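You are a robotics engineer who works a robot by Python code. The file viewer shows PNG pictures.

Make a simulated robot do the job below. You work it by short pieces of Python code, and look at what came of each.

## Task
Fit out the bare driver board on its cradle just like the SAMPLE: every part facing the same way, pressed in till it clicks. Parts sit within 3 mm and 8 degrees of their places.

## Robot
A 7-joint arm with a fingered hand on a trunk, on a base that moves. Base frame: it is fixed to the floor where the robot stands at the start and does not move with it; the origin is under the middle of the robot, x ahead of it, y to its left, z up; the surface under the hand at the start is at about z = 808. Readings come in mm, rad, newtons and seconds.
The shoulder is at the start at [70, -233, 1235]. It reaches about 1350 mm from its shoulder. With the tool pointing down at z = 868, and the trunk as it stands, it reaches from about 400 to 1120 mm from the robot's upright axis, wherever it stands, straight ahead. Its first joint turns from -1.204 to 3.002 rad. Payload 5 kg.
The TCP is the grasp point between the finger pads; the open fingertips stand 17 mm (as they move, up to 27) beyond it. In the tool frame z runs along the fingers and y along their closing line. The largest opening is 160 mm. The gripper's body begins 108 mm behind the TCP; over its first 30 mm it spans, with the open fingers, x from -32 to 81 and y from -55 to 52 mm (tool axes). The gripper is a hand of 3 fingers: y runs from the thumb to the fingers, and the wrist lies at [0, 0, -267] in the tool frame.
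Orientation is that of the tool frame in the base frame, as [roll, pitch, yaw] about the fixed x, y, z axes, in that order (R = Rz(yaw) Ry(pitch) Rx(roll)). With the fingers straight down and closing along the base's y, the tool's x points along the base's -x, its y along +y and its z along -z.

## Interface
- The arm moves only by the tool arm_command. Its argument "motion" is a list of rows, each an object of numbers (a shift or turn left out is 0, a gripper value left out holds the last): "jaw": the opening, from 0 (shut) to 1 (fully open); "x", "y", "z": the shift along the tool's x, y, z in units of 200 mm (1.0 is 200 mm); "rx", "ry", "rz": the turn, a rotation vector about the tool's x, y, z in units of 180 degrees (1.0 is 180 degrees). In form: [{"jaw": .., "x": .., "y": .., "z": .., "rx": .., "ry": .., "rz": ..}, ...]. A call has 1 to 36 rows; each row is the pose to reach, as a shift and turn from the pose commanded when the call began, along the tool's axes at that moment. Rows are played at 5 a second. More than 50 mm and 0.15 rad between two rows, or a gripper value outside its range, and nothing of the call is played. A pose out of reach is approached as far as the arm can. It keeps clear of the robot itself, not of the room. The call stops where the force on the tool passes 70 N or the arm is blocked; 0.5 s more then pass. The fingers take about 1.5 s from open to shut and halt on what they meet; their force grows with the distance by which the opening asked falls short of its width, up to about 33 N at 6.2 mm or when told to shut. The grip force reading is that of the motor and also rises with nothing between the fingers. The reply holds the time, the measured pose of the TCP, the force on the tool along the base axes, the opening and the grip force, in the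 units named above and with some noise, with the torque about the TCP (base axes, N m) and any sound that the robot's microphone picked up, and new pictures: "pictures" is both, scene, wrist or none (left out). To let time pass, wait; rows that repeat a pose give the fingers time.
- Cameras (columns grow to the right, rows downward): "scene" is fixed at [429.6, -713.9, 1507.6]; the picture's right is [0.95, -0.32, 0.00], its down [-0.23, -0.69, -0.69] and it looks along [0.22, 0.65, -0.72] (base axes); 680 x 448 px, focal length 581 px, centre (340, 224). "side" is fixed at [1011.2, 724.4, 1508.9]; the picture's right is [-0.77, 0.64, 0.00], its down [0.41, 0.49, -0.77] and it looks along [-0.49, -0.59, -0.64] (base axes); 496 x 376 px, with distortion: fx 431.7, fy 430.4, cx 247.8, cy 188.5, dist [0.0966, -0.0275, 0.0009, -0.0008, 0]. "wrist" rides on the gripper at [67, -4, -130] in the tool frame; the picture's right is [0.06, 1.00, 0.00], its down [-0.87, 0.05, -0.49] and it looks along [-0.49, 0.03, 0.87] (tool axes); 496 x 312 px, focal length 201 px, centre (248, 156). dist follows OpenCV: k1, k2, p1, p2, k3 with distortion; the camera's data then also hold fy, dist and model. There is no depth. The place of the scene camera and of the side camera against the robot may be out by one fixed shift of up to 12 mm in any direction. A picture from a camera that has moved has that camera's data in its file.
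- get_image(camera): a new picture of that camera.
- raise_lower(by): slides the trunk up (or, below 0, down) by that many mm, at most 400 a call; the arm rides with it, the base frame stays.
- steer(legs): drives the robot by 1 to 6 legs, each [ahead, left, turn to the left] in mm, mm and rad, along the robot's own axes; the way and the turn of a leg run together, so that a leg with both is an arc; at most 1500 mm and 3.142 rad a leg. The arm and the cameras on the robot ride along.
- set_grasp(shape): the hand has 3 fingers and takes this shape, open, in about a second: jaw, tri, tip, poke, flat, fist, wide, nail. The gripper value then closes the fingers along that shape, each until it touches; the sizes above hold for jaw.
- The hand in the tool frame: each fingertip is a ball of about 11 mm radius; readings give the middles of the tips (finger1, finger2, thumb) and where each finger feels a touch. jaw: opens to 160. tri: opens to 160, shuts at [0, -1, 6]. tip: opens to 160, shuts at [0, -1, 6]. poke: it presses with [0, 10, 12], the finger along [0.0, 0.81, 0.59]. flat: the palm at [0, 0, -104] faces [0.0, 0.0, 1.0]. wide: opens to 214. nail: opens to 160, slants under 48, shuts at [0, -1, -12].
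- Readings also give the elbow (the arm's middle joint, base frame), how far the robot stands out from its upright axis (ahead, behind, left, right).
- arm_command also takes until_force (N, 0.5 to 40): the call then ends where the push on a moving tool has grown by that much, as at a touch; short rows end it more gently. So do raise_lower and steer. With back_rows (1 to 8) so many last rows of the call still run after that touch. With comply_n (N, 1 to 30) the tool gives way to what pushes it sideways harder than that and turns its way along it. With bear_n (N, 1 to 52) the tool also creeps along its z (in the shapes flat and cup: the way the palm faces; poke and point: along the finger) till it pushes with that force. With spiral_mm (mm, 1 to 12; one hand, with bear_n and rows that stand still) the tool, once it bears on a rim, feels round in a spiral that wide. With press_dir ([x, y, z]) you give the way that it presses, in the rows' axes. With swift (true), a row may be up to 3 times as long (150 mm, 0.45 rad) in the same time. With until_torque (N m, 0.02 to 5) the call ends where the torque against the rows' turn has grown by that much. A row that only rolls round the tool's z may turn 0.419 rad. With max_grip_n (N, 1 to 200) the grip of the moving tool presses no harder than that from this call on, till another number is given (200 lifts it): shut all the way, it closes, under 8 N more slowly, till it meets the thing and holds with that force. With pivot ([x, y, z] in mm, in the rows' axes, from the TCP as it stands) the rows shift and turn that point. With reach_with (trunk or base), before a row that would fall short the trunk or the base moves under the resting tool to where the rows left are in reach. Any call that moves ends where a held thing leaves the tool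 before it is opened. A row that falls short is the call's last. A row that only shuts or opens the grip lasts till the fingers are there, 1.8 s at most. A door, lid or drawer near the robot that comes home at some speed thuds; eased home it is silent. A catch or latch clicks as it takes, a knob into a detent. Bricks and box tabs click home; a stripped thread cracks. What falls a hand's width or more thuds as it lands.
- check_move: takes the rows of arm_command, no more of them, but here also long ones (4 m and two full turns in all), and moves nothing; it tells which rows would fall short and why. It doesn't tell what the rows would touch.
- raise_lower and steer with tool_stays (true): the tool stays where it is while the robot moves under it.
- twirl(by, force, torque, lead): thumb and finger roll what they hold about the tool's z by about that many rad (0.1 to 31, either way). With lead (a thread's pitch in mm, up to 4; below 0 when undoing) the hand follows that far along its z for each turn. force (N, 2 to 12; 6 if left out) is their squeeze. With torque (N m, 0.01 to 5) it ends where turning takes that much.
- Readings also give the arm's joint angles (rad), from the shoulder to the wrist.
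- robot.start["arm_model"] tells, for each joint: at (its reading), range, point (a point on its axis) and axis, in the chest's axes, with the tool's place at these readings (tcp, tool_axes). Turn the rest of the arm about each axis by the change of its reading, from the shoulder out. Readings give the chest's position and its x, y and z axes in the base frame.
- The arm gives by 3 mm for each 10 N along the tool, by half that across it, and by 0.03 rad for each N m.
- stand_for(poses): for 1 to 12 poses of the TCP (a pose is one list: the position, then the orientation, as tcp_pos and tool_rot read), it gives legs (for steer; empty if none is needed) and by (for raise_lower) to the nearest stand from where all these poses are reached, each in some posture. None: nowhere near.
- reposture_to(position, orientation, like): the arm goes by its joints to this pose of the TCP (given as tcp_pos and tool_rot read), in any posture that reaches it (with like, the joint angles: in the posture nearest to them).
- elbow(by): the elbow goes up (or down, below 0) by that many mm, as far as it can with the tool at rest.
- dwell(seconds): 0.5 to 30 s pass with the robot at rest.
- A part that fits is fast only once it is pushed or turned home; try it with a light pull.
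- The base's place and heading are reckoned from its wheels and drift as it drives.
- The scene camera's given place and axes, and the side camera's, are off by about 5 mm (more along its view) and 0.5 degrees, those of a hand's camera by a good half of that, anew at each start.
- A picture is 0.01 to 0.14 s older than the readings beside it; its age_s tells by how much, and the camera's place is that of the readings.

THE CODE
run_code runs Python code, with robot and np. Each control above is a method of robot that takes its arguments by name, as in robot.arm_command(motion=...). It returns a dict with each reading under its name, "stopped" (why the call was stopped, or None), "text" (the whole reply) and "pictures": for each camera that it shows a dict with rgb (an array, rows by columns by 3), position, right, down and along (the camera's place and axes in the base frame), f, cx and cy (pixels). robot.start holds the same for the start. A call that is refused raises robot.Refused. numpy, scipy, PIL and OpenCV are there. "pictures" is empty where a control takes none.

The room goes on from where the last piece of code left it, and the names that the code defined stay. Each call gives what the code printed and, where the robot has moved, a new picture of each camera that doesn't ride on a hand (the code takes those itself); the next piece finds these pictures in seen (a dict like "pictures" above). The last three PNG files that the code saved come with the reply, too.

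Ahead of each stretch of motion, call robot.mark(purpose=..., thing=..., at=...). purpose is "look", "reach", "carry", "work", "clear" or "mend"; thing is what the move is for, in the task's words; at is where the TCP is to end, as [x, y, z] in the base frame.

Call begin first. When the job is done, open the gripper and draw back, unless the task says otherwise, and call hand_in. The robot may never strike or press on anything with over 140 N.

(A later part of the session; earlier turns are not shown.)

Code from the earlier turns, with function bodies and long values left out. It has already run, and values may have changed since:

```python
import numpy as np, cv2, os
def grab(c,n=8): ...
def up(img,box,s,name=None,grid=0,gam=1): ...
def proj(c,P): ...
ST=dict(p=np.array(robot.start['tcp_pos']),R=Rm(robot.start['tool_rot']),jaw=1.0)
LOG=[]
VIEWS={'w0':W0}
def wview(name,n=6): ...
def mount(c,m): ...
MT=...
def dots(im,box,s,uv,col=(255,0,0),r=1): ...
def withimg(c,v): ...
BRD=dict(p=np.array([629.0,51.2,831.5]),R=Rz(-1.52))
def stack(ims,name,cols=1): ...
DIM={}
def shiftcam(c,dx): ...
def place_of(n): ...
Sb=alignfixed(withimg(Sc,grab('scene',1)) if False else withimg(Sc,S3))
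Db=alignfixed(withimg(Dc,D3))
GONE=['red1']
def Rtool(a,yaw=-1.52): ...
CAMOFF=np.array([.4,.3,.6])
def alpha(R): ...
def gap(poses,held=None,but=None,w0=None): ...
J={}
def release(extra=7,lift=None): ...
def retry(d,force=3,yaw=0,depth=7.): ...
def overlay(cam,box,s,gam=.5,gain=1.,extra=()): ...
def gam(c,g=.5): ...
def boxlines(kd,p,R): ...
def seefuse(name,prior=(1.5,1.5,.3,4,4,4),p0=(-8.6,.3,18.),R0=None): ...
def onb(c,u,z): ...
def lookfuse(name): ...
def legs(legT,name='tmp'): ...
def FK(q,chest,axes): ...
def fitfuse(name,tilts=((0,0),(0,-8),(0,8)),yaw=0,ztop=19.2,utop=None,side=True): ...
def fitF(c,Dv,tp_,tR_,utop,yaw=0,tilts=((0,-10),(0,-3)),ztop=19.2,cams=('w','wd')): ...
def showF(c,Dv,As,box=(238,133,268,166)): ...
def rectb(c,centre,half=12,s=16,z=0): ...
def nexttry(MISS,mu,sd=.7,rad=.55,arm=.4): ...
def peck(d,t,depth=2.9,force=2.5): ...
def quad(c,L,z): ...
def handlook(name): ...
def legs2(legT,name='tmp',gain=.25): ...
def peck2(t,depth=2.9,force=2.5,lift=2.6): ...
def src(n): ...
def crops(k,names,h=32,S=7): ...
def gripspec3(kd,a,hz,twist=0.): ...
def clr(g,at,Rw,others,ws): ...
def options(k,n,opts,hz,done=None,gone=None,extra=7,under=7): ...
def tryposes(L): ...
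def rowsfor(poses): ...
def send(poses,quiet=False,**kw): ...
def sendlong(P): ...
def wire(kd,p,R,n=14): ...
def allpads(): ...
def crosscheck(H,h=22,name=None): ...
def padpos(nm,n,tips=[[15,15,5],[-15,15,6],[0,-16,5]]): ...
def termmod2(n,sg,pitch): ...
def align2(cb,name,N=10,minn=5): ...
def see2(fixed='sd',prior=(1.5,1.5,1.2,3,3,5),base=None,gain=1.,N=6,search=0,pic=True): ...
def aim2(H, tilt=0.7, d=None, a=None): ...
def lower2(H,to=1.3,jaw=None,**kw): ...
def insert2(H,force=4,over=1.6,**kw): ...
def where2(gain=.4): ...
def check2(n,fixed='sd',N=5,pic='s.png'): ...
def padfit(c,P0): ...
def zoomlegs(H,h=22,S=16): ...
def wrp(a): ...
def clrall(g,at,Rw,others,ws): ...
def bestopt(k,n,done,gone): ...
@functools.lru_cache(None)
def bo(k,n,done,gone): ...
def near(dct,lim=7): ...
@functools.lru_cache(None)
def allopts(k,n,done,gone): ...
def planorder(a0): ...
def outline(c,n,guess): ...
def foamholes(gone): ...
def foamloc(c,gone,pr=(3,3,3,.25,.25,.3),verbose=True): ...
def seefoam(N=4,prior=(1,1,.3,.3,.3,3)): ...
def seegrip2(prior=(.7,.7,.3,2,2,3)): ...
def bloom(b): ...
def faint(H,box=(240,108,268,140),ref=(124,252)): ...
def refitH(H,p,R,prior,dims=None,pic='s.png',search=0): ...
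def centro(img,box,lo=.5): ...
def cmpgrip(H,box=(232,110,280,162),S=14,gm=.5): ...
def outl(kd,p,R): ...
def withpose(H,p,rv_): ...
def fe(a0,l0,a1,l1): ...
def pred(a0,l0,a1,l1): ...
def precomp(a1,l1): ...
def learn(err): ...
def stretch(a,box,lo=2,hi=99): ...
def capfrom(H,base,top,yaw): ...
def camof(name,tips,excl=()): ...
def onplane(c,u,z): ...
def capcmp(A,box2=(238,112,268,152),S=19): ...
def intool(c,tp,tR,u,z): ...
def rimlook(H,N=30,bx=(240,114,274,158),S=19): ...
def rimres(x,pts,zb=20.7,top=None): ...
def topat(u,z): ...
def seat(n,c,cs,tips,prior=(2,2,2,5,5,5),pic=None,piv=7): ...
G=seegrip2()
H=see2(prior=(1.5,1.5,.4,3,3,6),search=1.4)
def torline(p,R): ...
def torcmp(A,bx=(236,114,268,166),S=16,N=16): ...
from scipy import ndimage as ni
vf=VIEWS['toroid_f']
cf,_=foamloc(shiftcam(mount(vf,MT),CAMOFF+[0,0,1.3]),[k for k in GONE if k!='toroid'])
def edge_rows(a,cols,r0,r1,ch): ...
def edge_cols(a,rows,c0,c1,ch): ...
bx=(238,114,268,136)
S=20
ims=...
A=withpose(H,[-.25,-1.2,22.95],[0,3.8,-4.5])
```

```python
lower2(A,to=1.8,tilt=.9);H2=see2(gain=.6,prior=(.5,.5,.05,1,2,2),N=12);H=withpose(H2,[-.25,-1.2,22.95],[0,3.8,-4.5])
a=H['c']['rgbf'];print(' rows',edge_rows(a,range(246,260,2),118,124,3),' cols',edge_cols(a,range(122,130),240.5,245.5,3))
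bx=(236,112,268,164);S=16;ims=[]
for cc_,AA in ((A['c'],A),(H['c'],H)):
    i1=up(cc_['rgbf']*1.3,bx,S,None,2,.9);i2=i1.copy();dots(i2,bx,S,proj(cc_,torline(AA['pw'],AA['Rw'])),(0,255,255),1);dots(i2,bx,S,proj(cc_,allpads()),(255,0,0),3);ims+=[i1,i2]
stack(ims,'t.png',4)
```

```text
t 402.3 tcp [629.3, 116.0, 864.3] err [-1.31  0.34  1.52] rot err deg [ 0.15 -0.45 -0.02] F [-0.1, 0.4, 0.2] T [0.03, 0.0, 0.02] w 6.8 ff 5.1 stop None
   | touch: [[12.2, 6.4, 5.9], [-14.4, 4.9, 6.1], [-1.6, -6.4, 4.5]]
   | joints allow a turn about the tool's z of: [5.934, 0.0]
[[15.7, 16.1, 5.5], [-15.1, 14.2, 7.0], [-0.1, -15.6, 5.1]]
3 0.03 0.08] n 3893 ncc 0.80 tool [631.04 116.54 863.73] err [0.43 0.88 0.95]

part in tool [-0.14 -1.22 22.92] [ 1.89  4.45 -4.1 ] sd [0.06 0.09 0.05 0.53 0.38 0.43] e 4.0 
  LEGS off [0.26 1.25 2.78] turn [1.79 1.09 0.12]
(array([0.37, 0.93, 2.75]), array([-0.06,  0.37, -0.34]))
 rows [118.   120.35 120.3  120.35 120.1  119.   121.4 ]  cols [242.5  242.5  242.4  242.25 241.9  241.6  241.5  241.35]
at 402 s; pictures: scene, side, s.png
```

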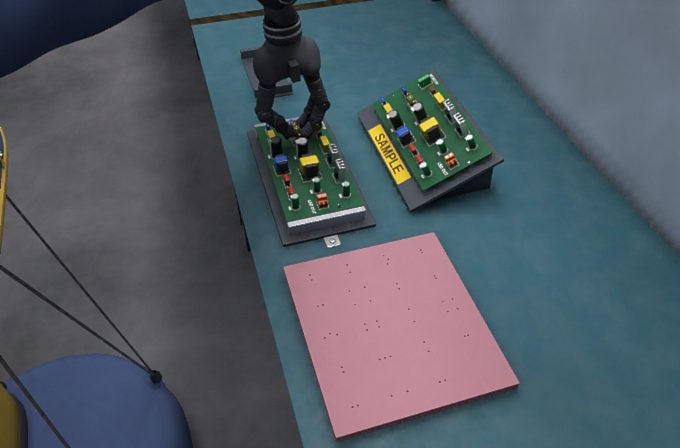

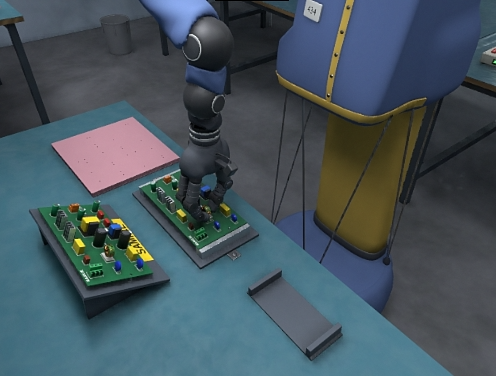

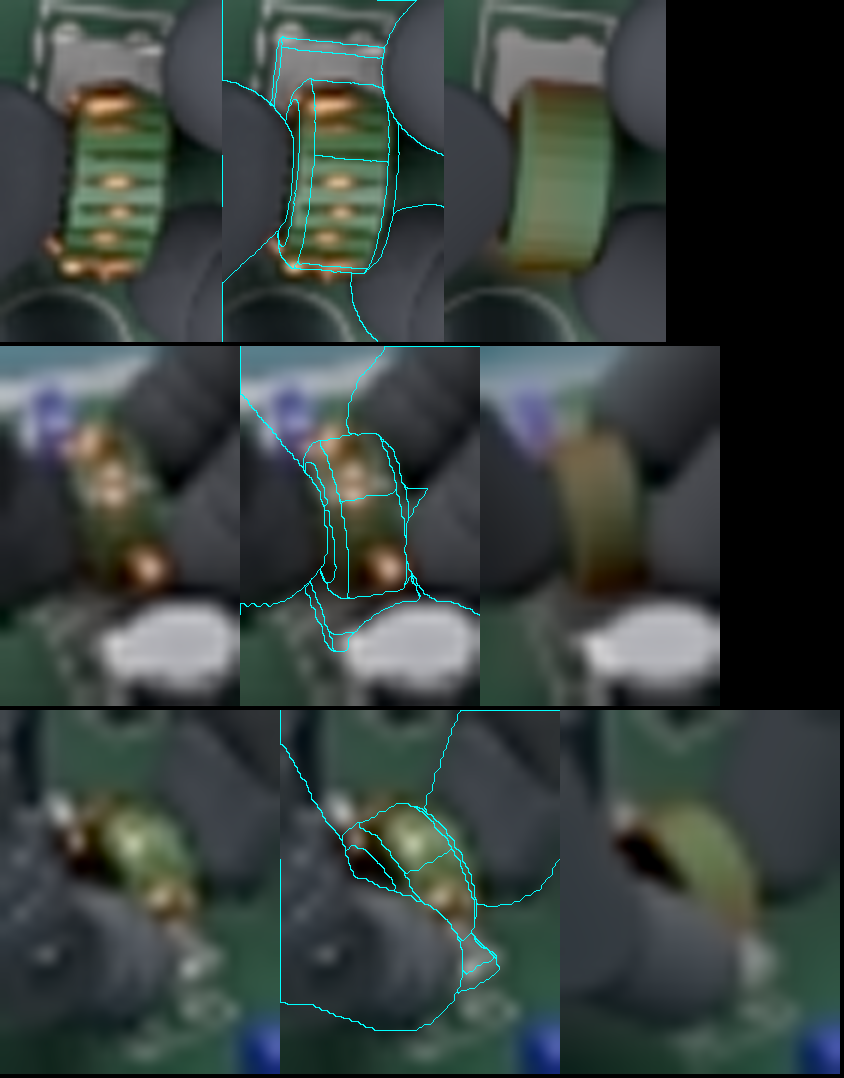

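View /workdir/runs/start0/t.png

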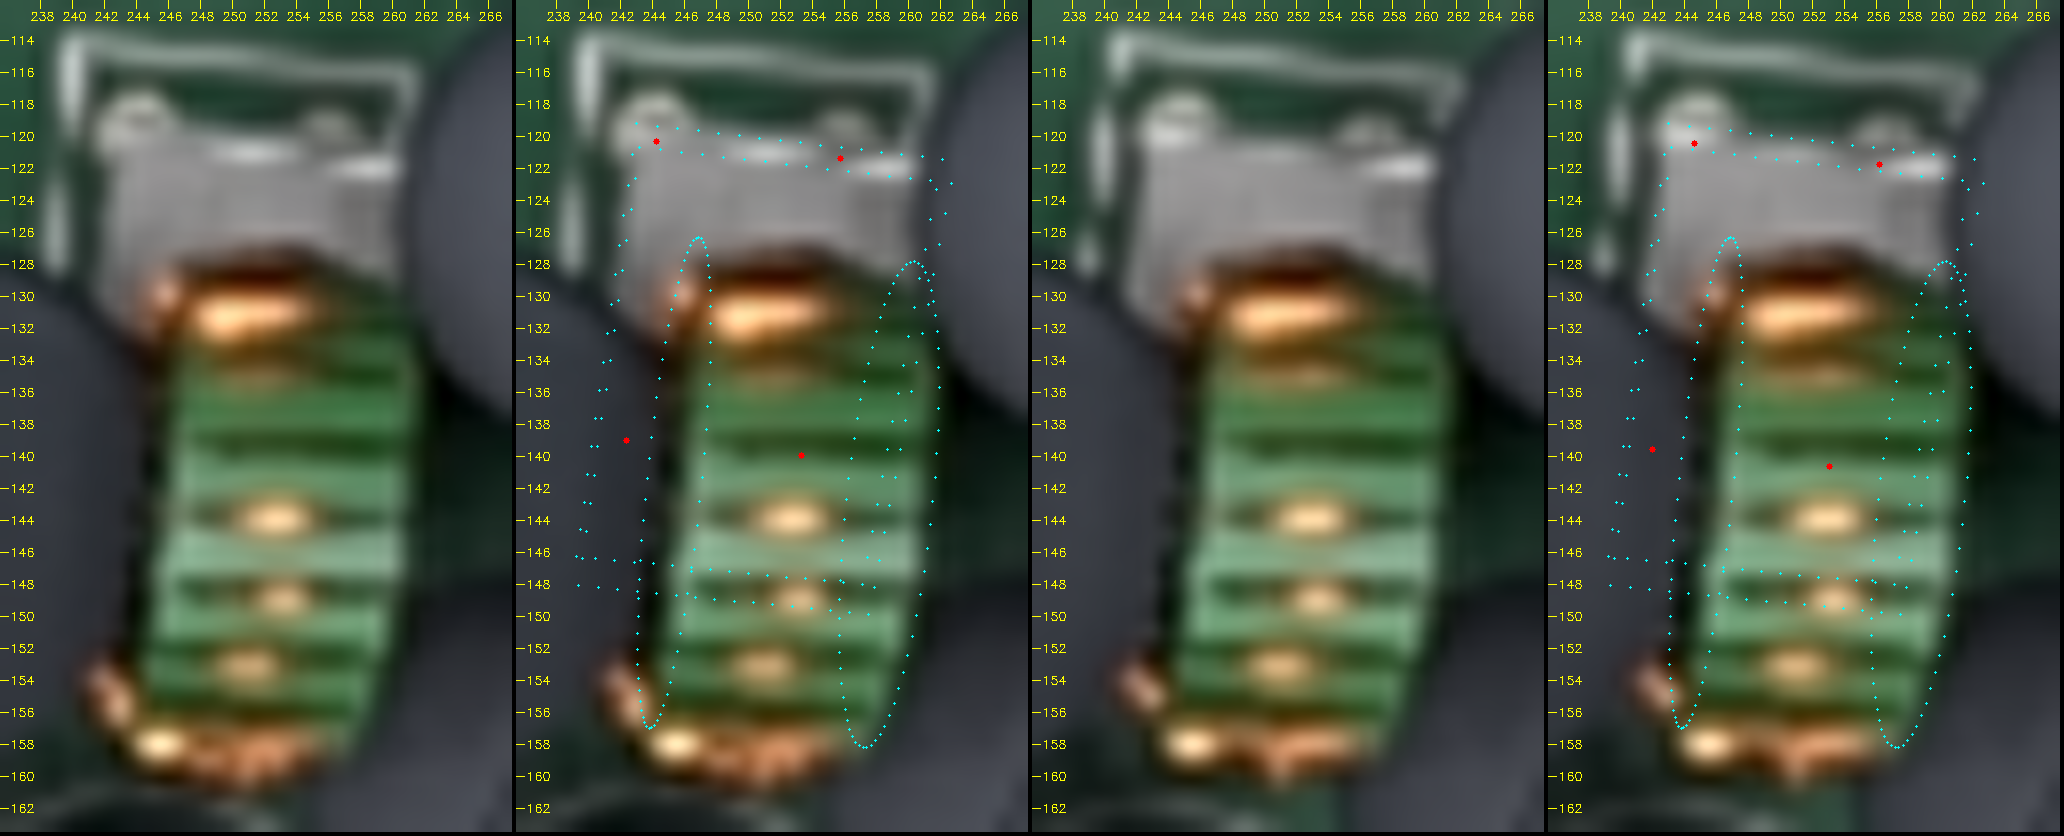

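```python
r=insert2(H,force=4,tilt=0,over=2.0,d=(.5,.93,2.75),a=(0,0,-.3)); s=where2()
```

```text
t 404.6 tcp [629.6, 116.0, 854.7] err [-0.91  0.38  2.22] rot err deg [ 0.14 -0.28 -0.55] F [-0.1, 2.5, 1.4] T [-0.02, 0.0, 0.0] w 7.4 ff 7.2 stop stopped in row 8: the force on the tool changed by as much as was asked; the commanded pose now lies on the row's line, as far along as the tool got
   | touch: [[12.1, 6.8, 6.3], [-13.5, 4.7, 5.2], [-2.4, -5.8, 6.0]]
   | joints allow a turn about the tool's z of: [5.934, 0.0]
   | heard: snap
   | stopped in row 8: the force on the tool changed by as much as was asked; the commanded pose now lies on the row's line, as far along as the tool got
[[14.4, 15.1, 6.0], [-15.1, 14.2, 7.0], [-0.1, -15.6, 5.1]]
tool [631.13 115.92 853.37] err [0.61 0.3  0.89] seat off [ 0.56  0.32 -1.11] legs [ 0.53  0.31 -7.61]
at 405 s; pictures: scene, side
```

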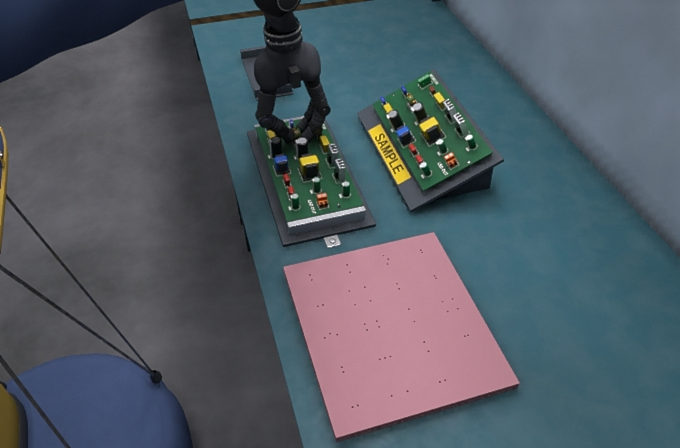

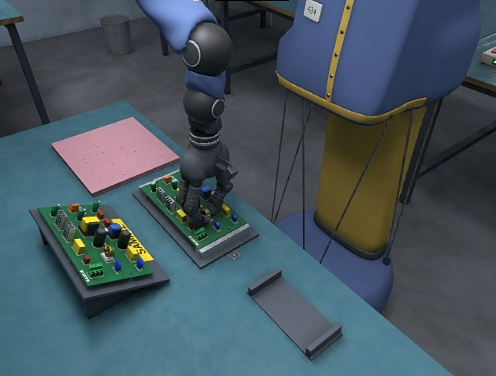

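```python
print([gap([(ST['p']+[0,0,z],ST['R'],15.5/160)]) for z in (0,2,8,20,36)])
release(extra=4.3,lift=38); G=check2('toroid')
```

```text
[(4.3, 'yboxA', 0), (4.5, 'yboxA', 0), (5.1, 'yboxA', 0), (6.6, 'yboxA', 0), (8.4, 'yboxA', 0)]
t 406.9 tcp [631.5, 115.3, 891.5] err [ 0.74 -0.44  0.13] rot err deg [ 0.14 -0.28 -0.55] F [-0.4, 0.4, 0.1] T [0.0, -0.02, -0.01] w 14.8 ff 0.2 stop None
   | joints allow a turn about the tool's z of: [5.934, 0.0]

SEAT toroid [-0.11  0.47  0.84] [1.87 0.2  1.05] e 3.8
at 407 s; pictures: scene, side, s.png
```

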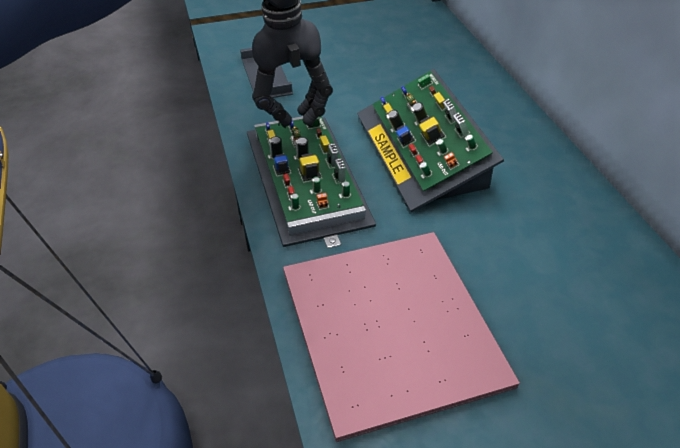

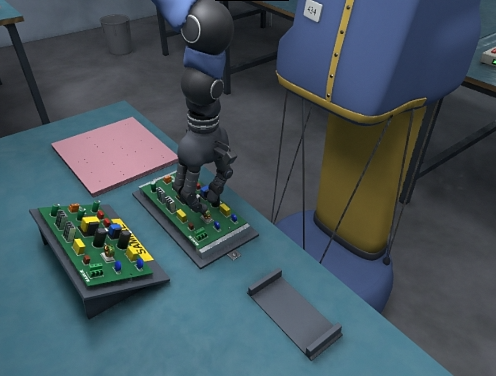

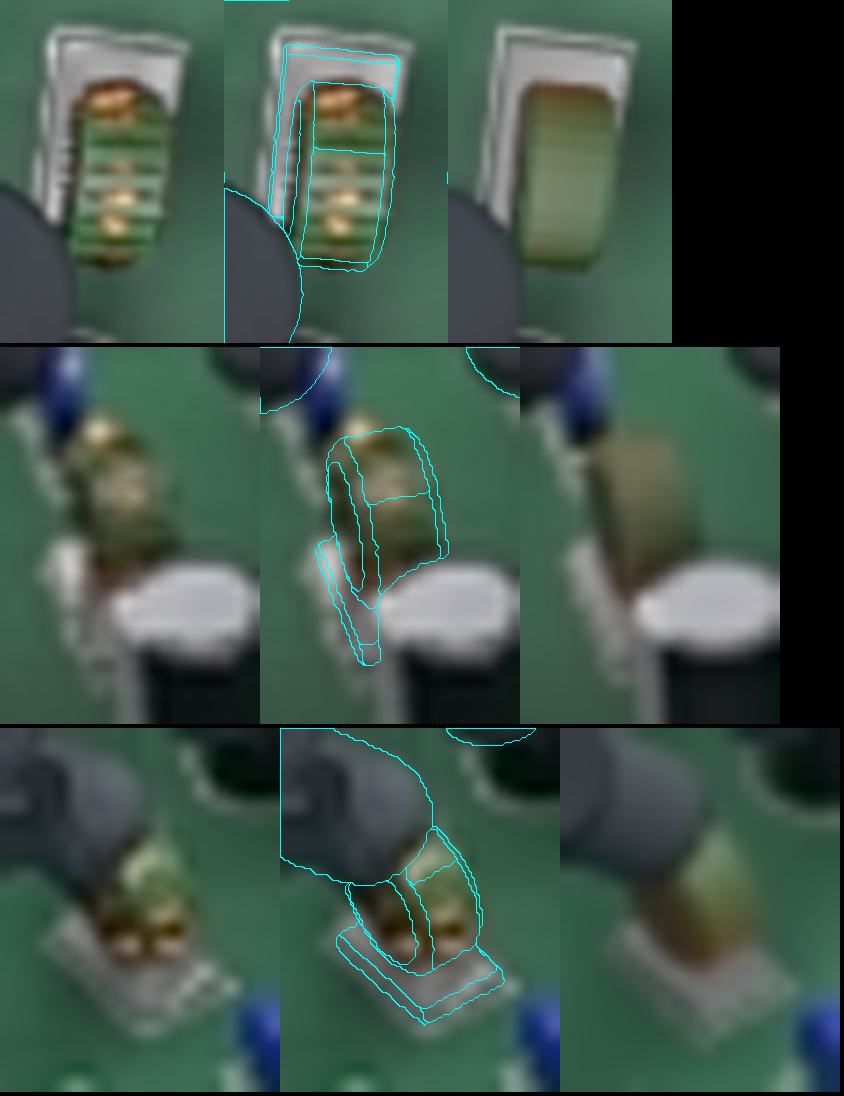

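```python
for i,(s_,kw,r_) in enumerate(LOG):
    t=r_.get('text','')
    for ln in t.split('\n'):
        if 'heard' in ln:print(i,r_.get('time_s'),r_.get('tcp_pos'),ln)
p=ST['p'].copy();p1=np.array([650.,20.,985.]);a0=-184.6;P=[]
for s in np.linspace(0,1,7)[1:]:P.append((p+(p1-p)*np.array([s**1.5,s**1.5,s**.8]),Rtool(a0+(-165-a0)*s),.1+.5*s))
print(robot.check_move(motion=rowsfor(P))['text'].split('\n')[0],gap(P))
```

```text
17 36.5 [585.4, 9.7, 851.8] heard: snap
25 55.5 [587.2, -22.9, 849.0] heard: snap
31 69.7 [636.6, 150.6, 850.5] heard: snap
36 84.8 [593.5, 155.0, 850.2] heard: snap
78 193.2 [680.9, 111.6, 852.1] heard: snap
84 209.4 [671.6, 158.6, 853.0] heard: snap
90 224.9 [673.6, 79.8, 853.5] heard: snap
96 238.6 [587.8, 125.8, 853.9] heard: snap
102 253.1 [587.8, 48.5, 855.5] heard: snap
108 266.0 [677.4, 35.9, 860.3] heard: snap
114 284.7 [680.5, -8.5, 861.6] heard: snap
120 298.4 [627.4, 22.6, 862.3] heard: snap
126 311.9 [588.1, 87.7, 865.6] heard: snap
133 327.9 [624.7, 69.6, 864.1] heard: snap
141 345.2 [632.8, -25.4, 855.0] heard: snap
147 360.0 [621.0, -58.6, 851.5] heard: snap
155 374.1 [666.8, -40.7, 851.2] heard: pop, snap
157 378.6 [678.6, -19.9, 884.4] heard: snap
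163 390.7 [587.0, -54.3, 853.7] heard: snap
170 404.6 [629.6, 116.0, 854.7] heard: snap
every row is in reach (21.2, 'bcapA', 0)
at 407 s; pictures: scene, side
```

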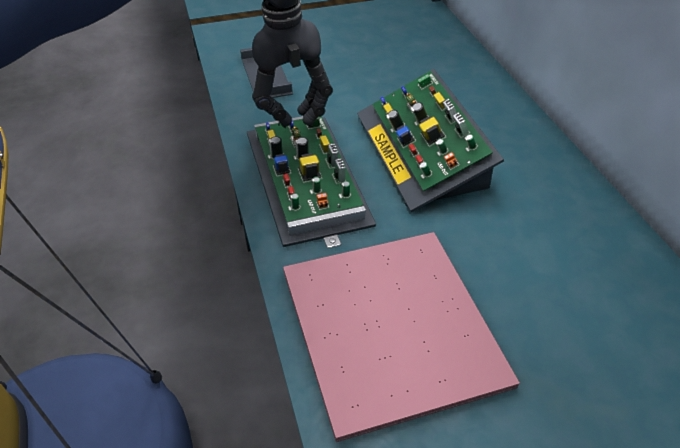

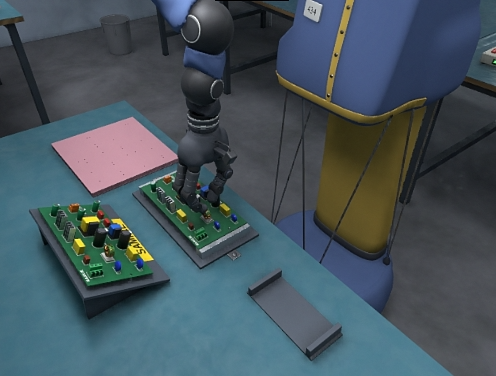

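```python
Sv=grab('scene',30);Dv=grab('side',30);cS=withimg(Sb,Sv);cD=withimg(Db,Dv);ims=[]
for n in ('gcapA','gcapB','gcapC'):
    for cam,hh in ((cS,13),):
        u=proj(cam,place_of(n)+[0,0,12])[0];u0=u.astype(int);bx=(u0[0]-hh+3,u0[1]-hh,u0[0]+hh-3,u0[1]+hh);S=22;im=up(cam['rgbf']*1.1,bx,S,None,2,.9);t=np.linspace(0,2*np.pi,50)
        o=place_of(n)+[.5,.2,0];dots(im,bx,S,proj(cam,outl('gcap',o,BRD['R'])),(0,255,255),1);dots(im,bx,S,proj(cam,o+np.c_[7.3*np.cos(t),7.3*np.sin(t),0*t]),(255,0,255),1);ims.append(im)
        ut=proj(cam,o+[0,0,24.4])[0];um=proj(cam,o+BRD['R']@[-9.5,0,0])[0];Y=cam['rgbf']@[.299,.587,.114]
        def cen(u,r):
            yy,xx=np.mgrid[int(u[1])-r:int(u[1])+r+2,int(u[0])-r:int(u[0])+r+2];w=np.clip(Y[yy,xx]-np.percentile(Y[yy,xx],55),0,None)*(np.hypot(xx-u[0],yy-u[1])<r+.5);return np.array([(w*xx).sum(),(w*yy).sum()])/w.sum()
        print(n,'top',cen(ut,4)-ut,'mark',cen(um,2)-um,'px per mm z',proj(cam,o+[0,0,25.4])[0]-ut)
stack(ims,'s.png',3)
```

```text
gcapA top [-0.88  0.4 ] mark [-0.54  0.59] px per mm z [-0.03 -0.45]
gcapB top [-0.83  0.35] mark [-0.39  0.62] px per mm z [-0.02 -0.45]
gcapC top [-0.9   0.39] mark [-0.39  0.63] px per mm z [ 0.01 -0.45]
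at 407 s; pictures: s.png
```

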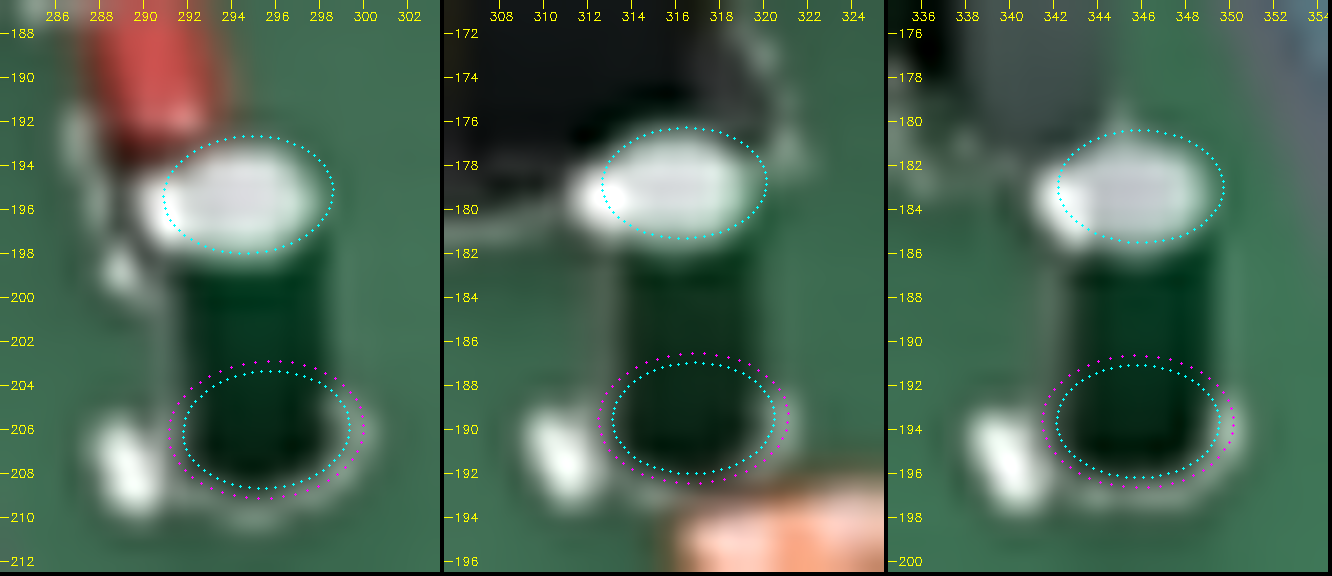

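```python
robot.mark(purpose='clear',thing='driver board',at=[float(x) for x in P[-1][0]])
J['r']=send(P);v=wview('final',10);Sv=grab('scene',16);Dv=grab('side',16)
stack([up(v['rgbf']*1.25,(0,0,496,312),3,None,50,.8)],'w.png')
stack([up(Sv['rgbf']*1.15,(245,65,505,245),6,None,20,.85)],'s.png');stack([up(Dv['rgbf']*1.15,(25,160,265,300),7,None,20,.85)],'t.png')
```

```text
t 408.5 tcp [647.0, 17.7, 984.4] err [-3.  -2.3 -0.6] rot err deg [ 0.02 -0.34 -0.31] F [-1.0, -0.8, -0.3] T [0.01, 0.02, -0.02] w 93.7 ff 0.0 stop None
   | joints allow a turn about the tool's z of: [5.76, -0.175]
at 408 s; pictures: scene, side, w.png, s.png, t.png
```

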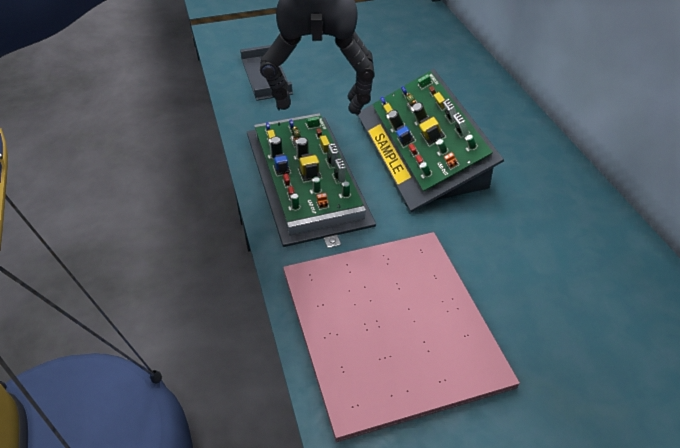

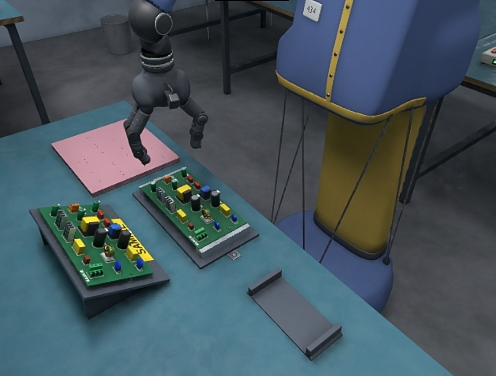

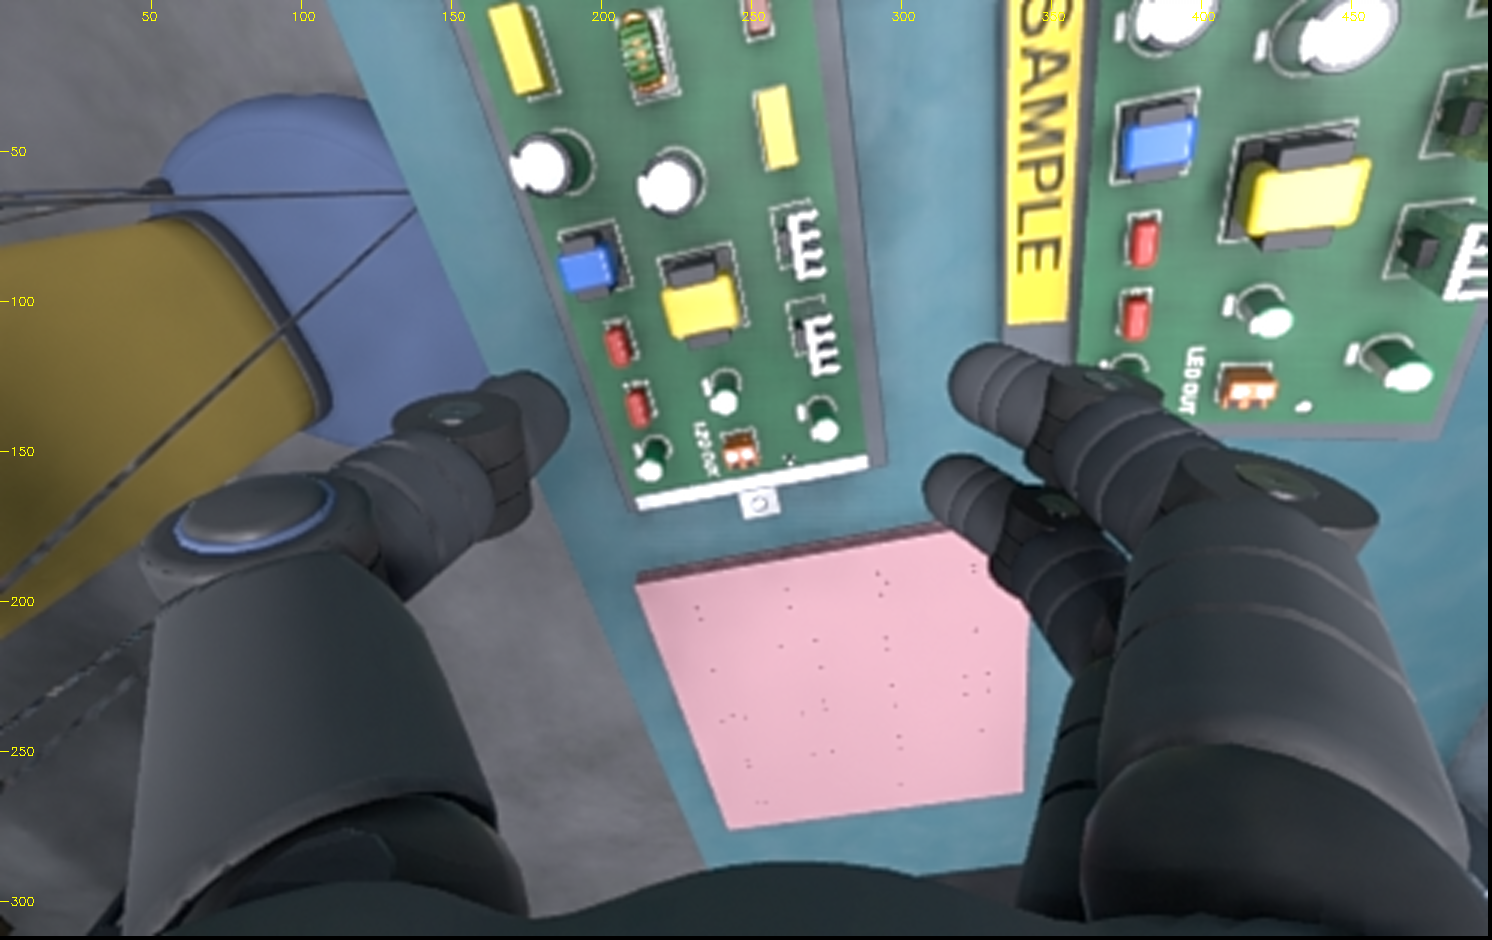

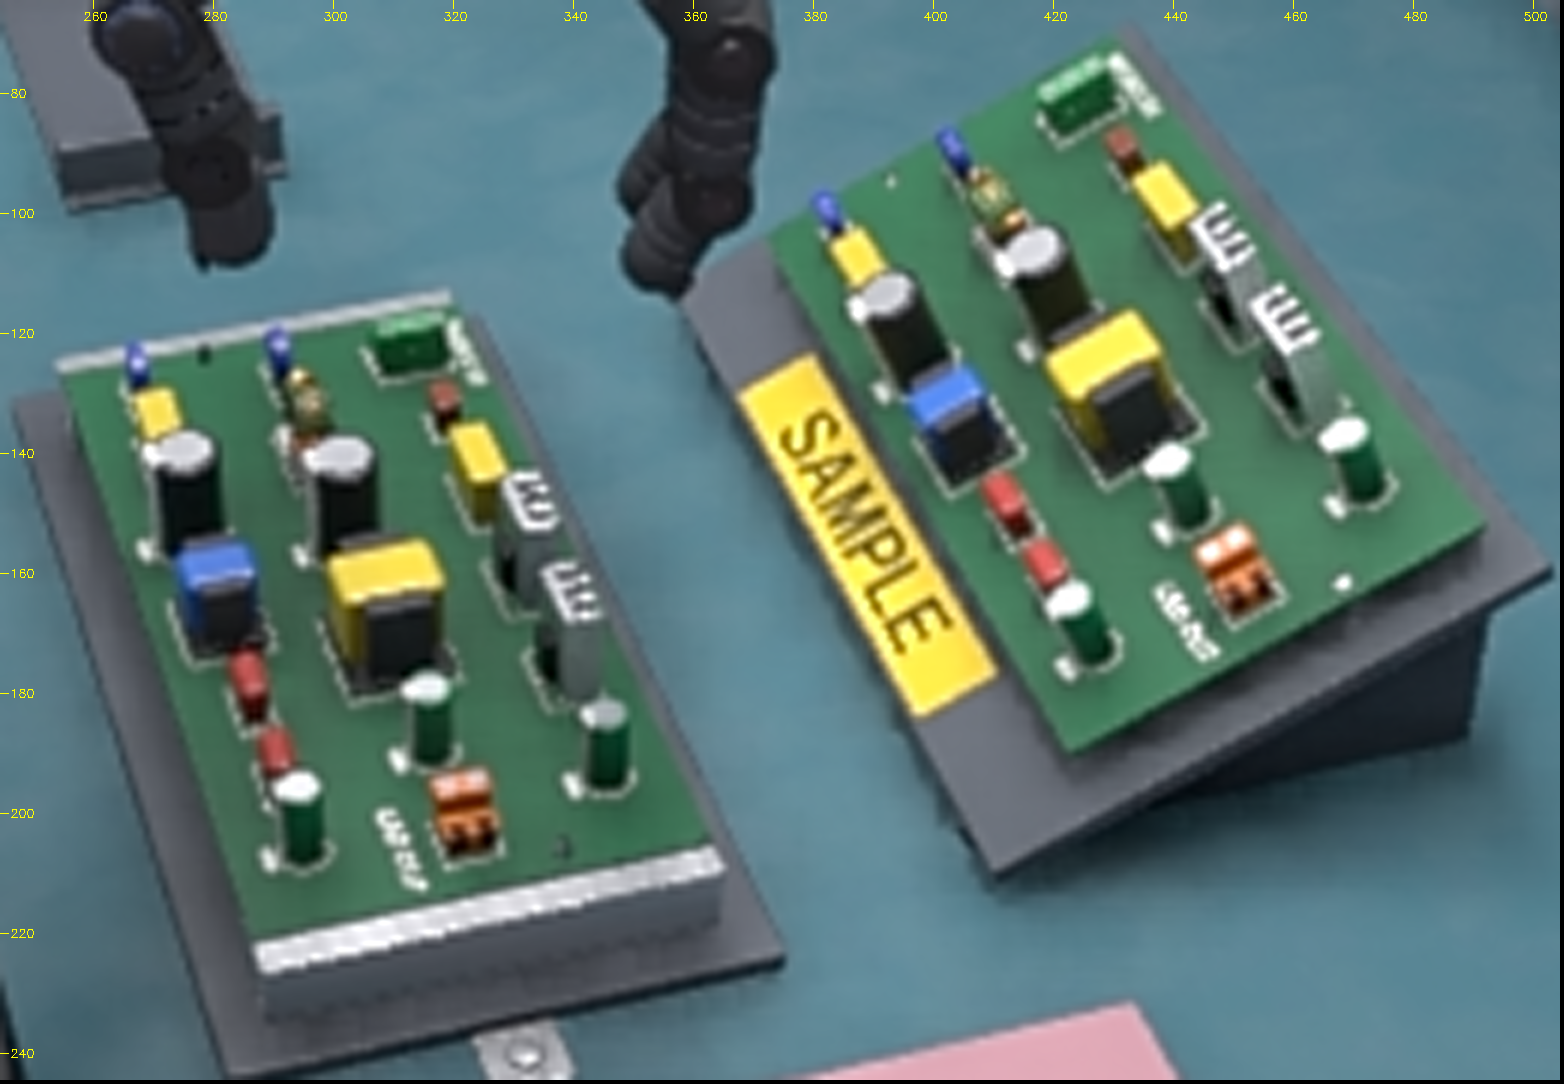

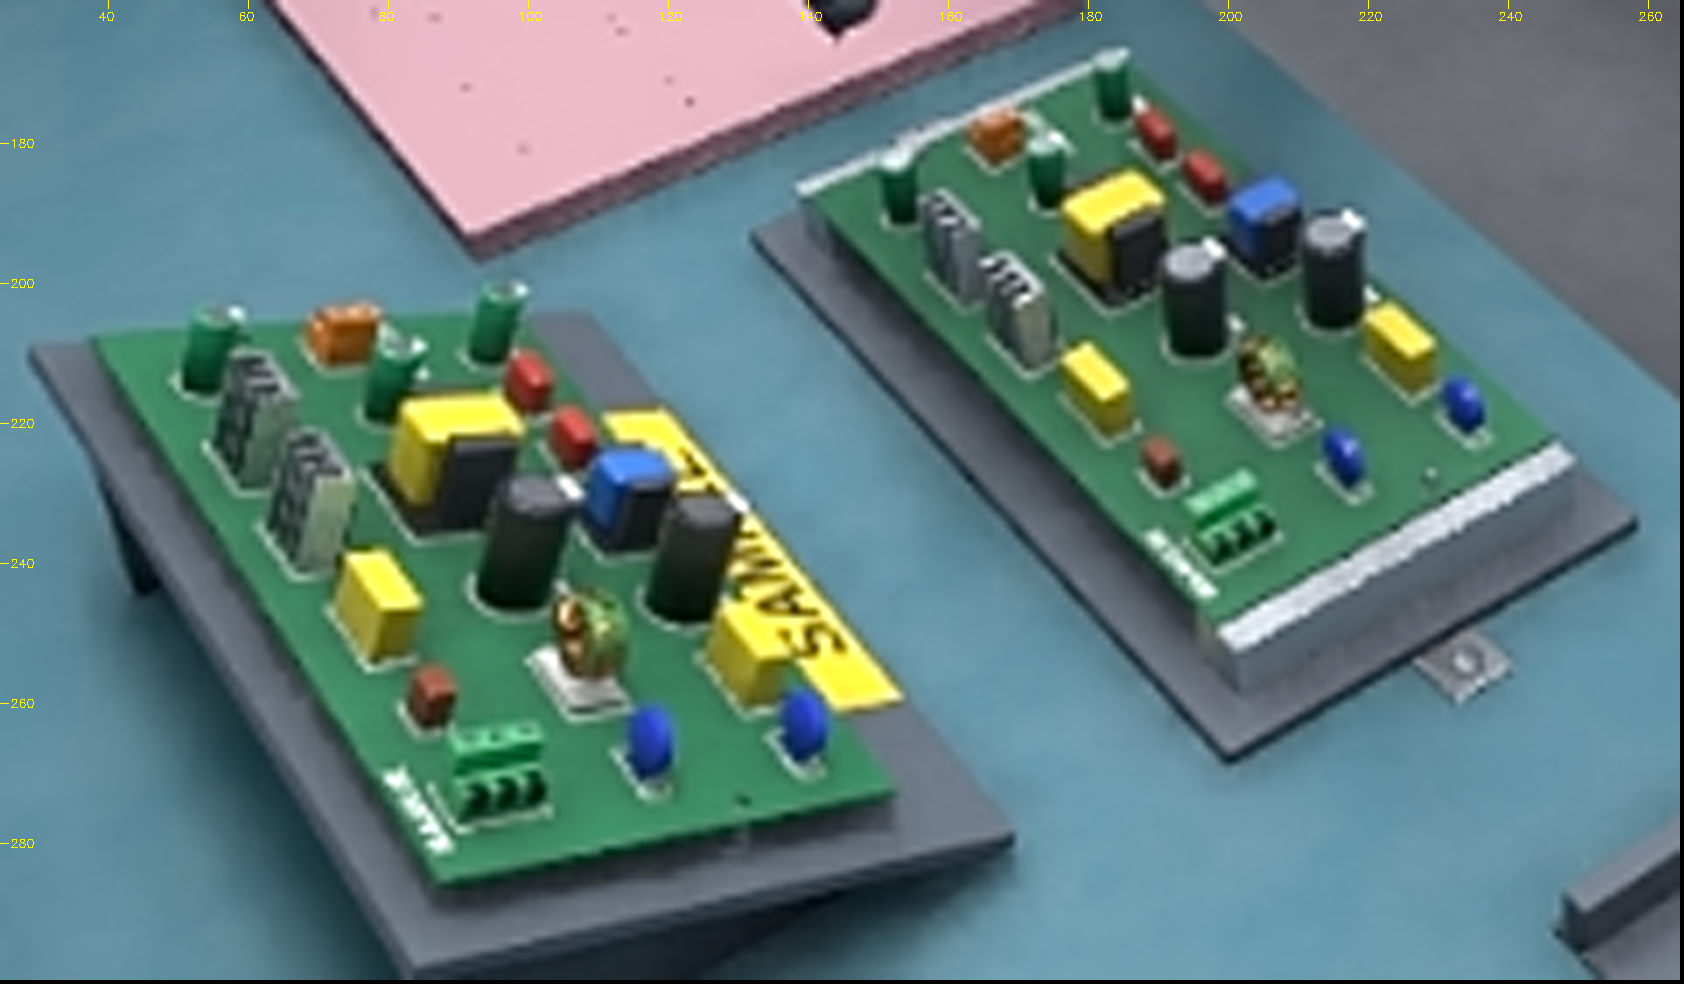

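```python
from PIL import Image
for cam in ["scene","side","wrist"]:
    r = robot.get_image(camera=cam)
    p = r["pictures"][cam]
    im = Image.fromarray(np.asarray(p["rgb"]).astype(np.uint8))
    im = im.resize((im.width*2, im.height*2), Image.LANCZOS)
    im.save(f"final_check_{cam}.png")
print(r["text"][:900])
```

```text
taken
at 408 s; pictures: final_check_scene.png, final_check_side.png, final_check_wrist.png
```

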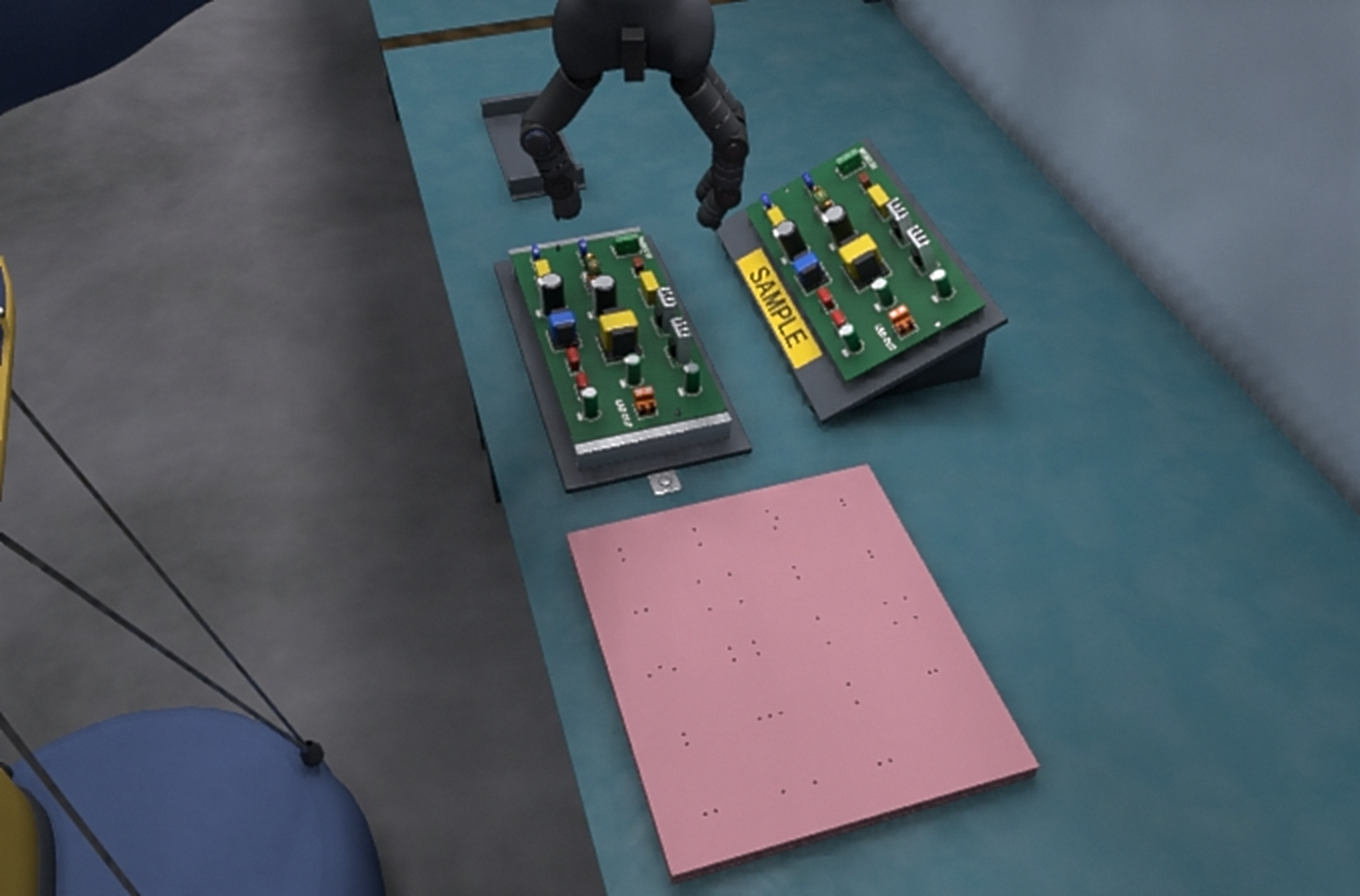

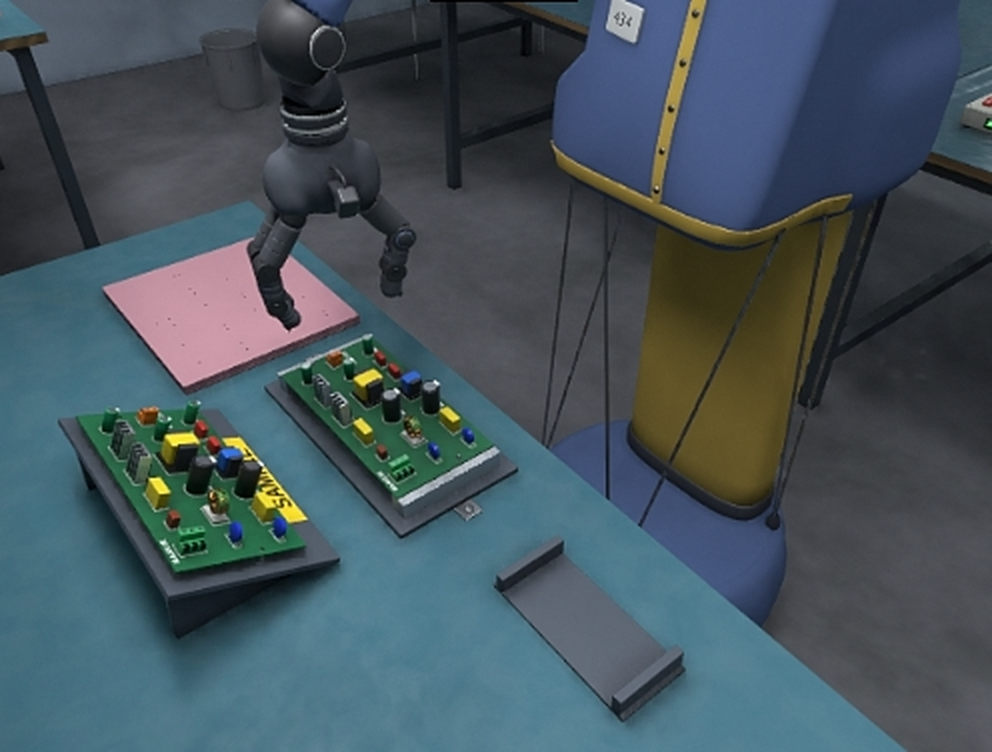

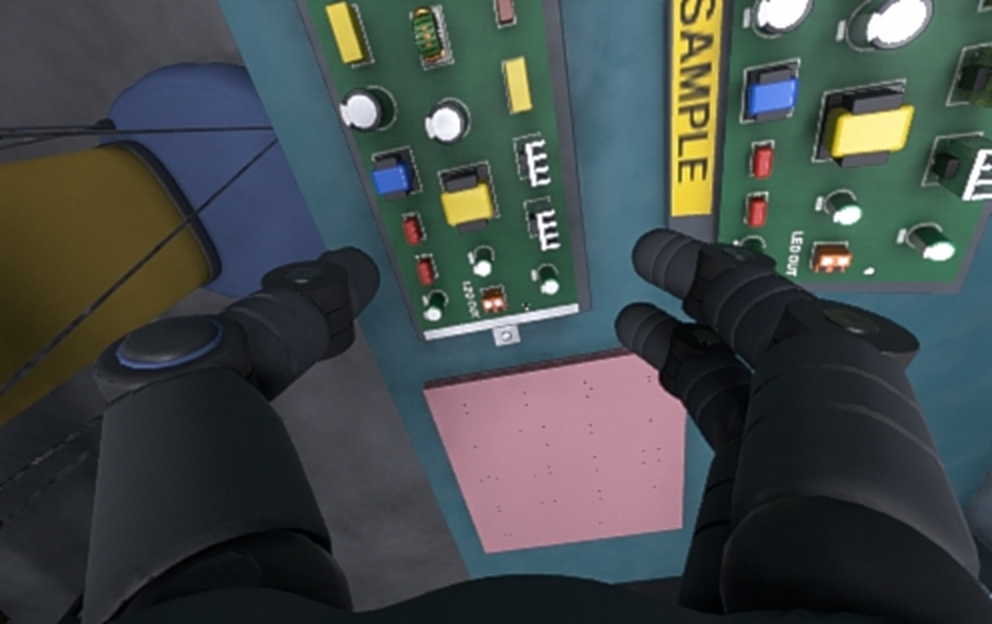

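Request:
hand_in()

```text
Handed in.
```

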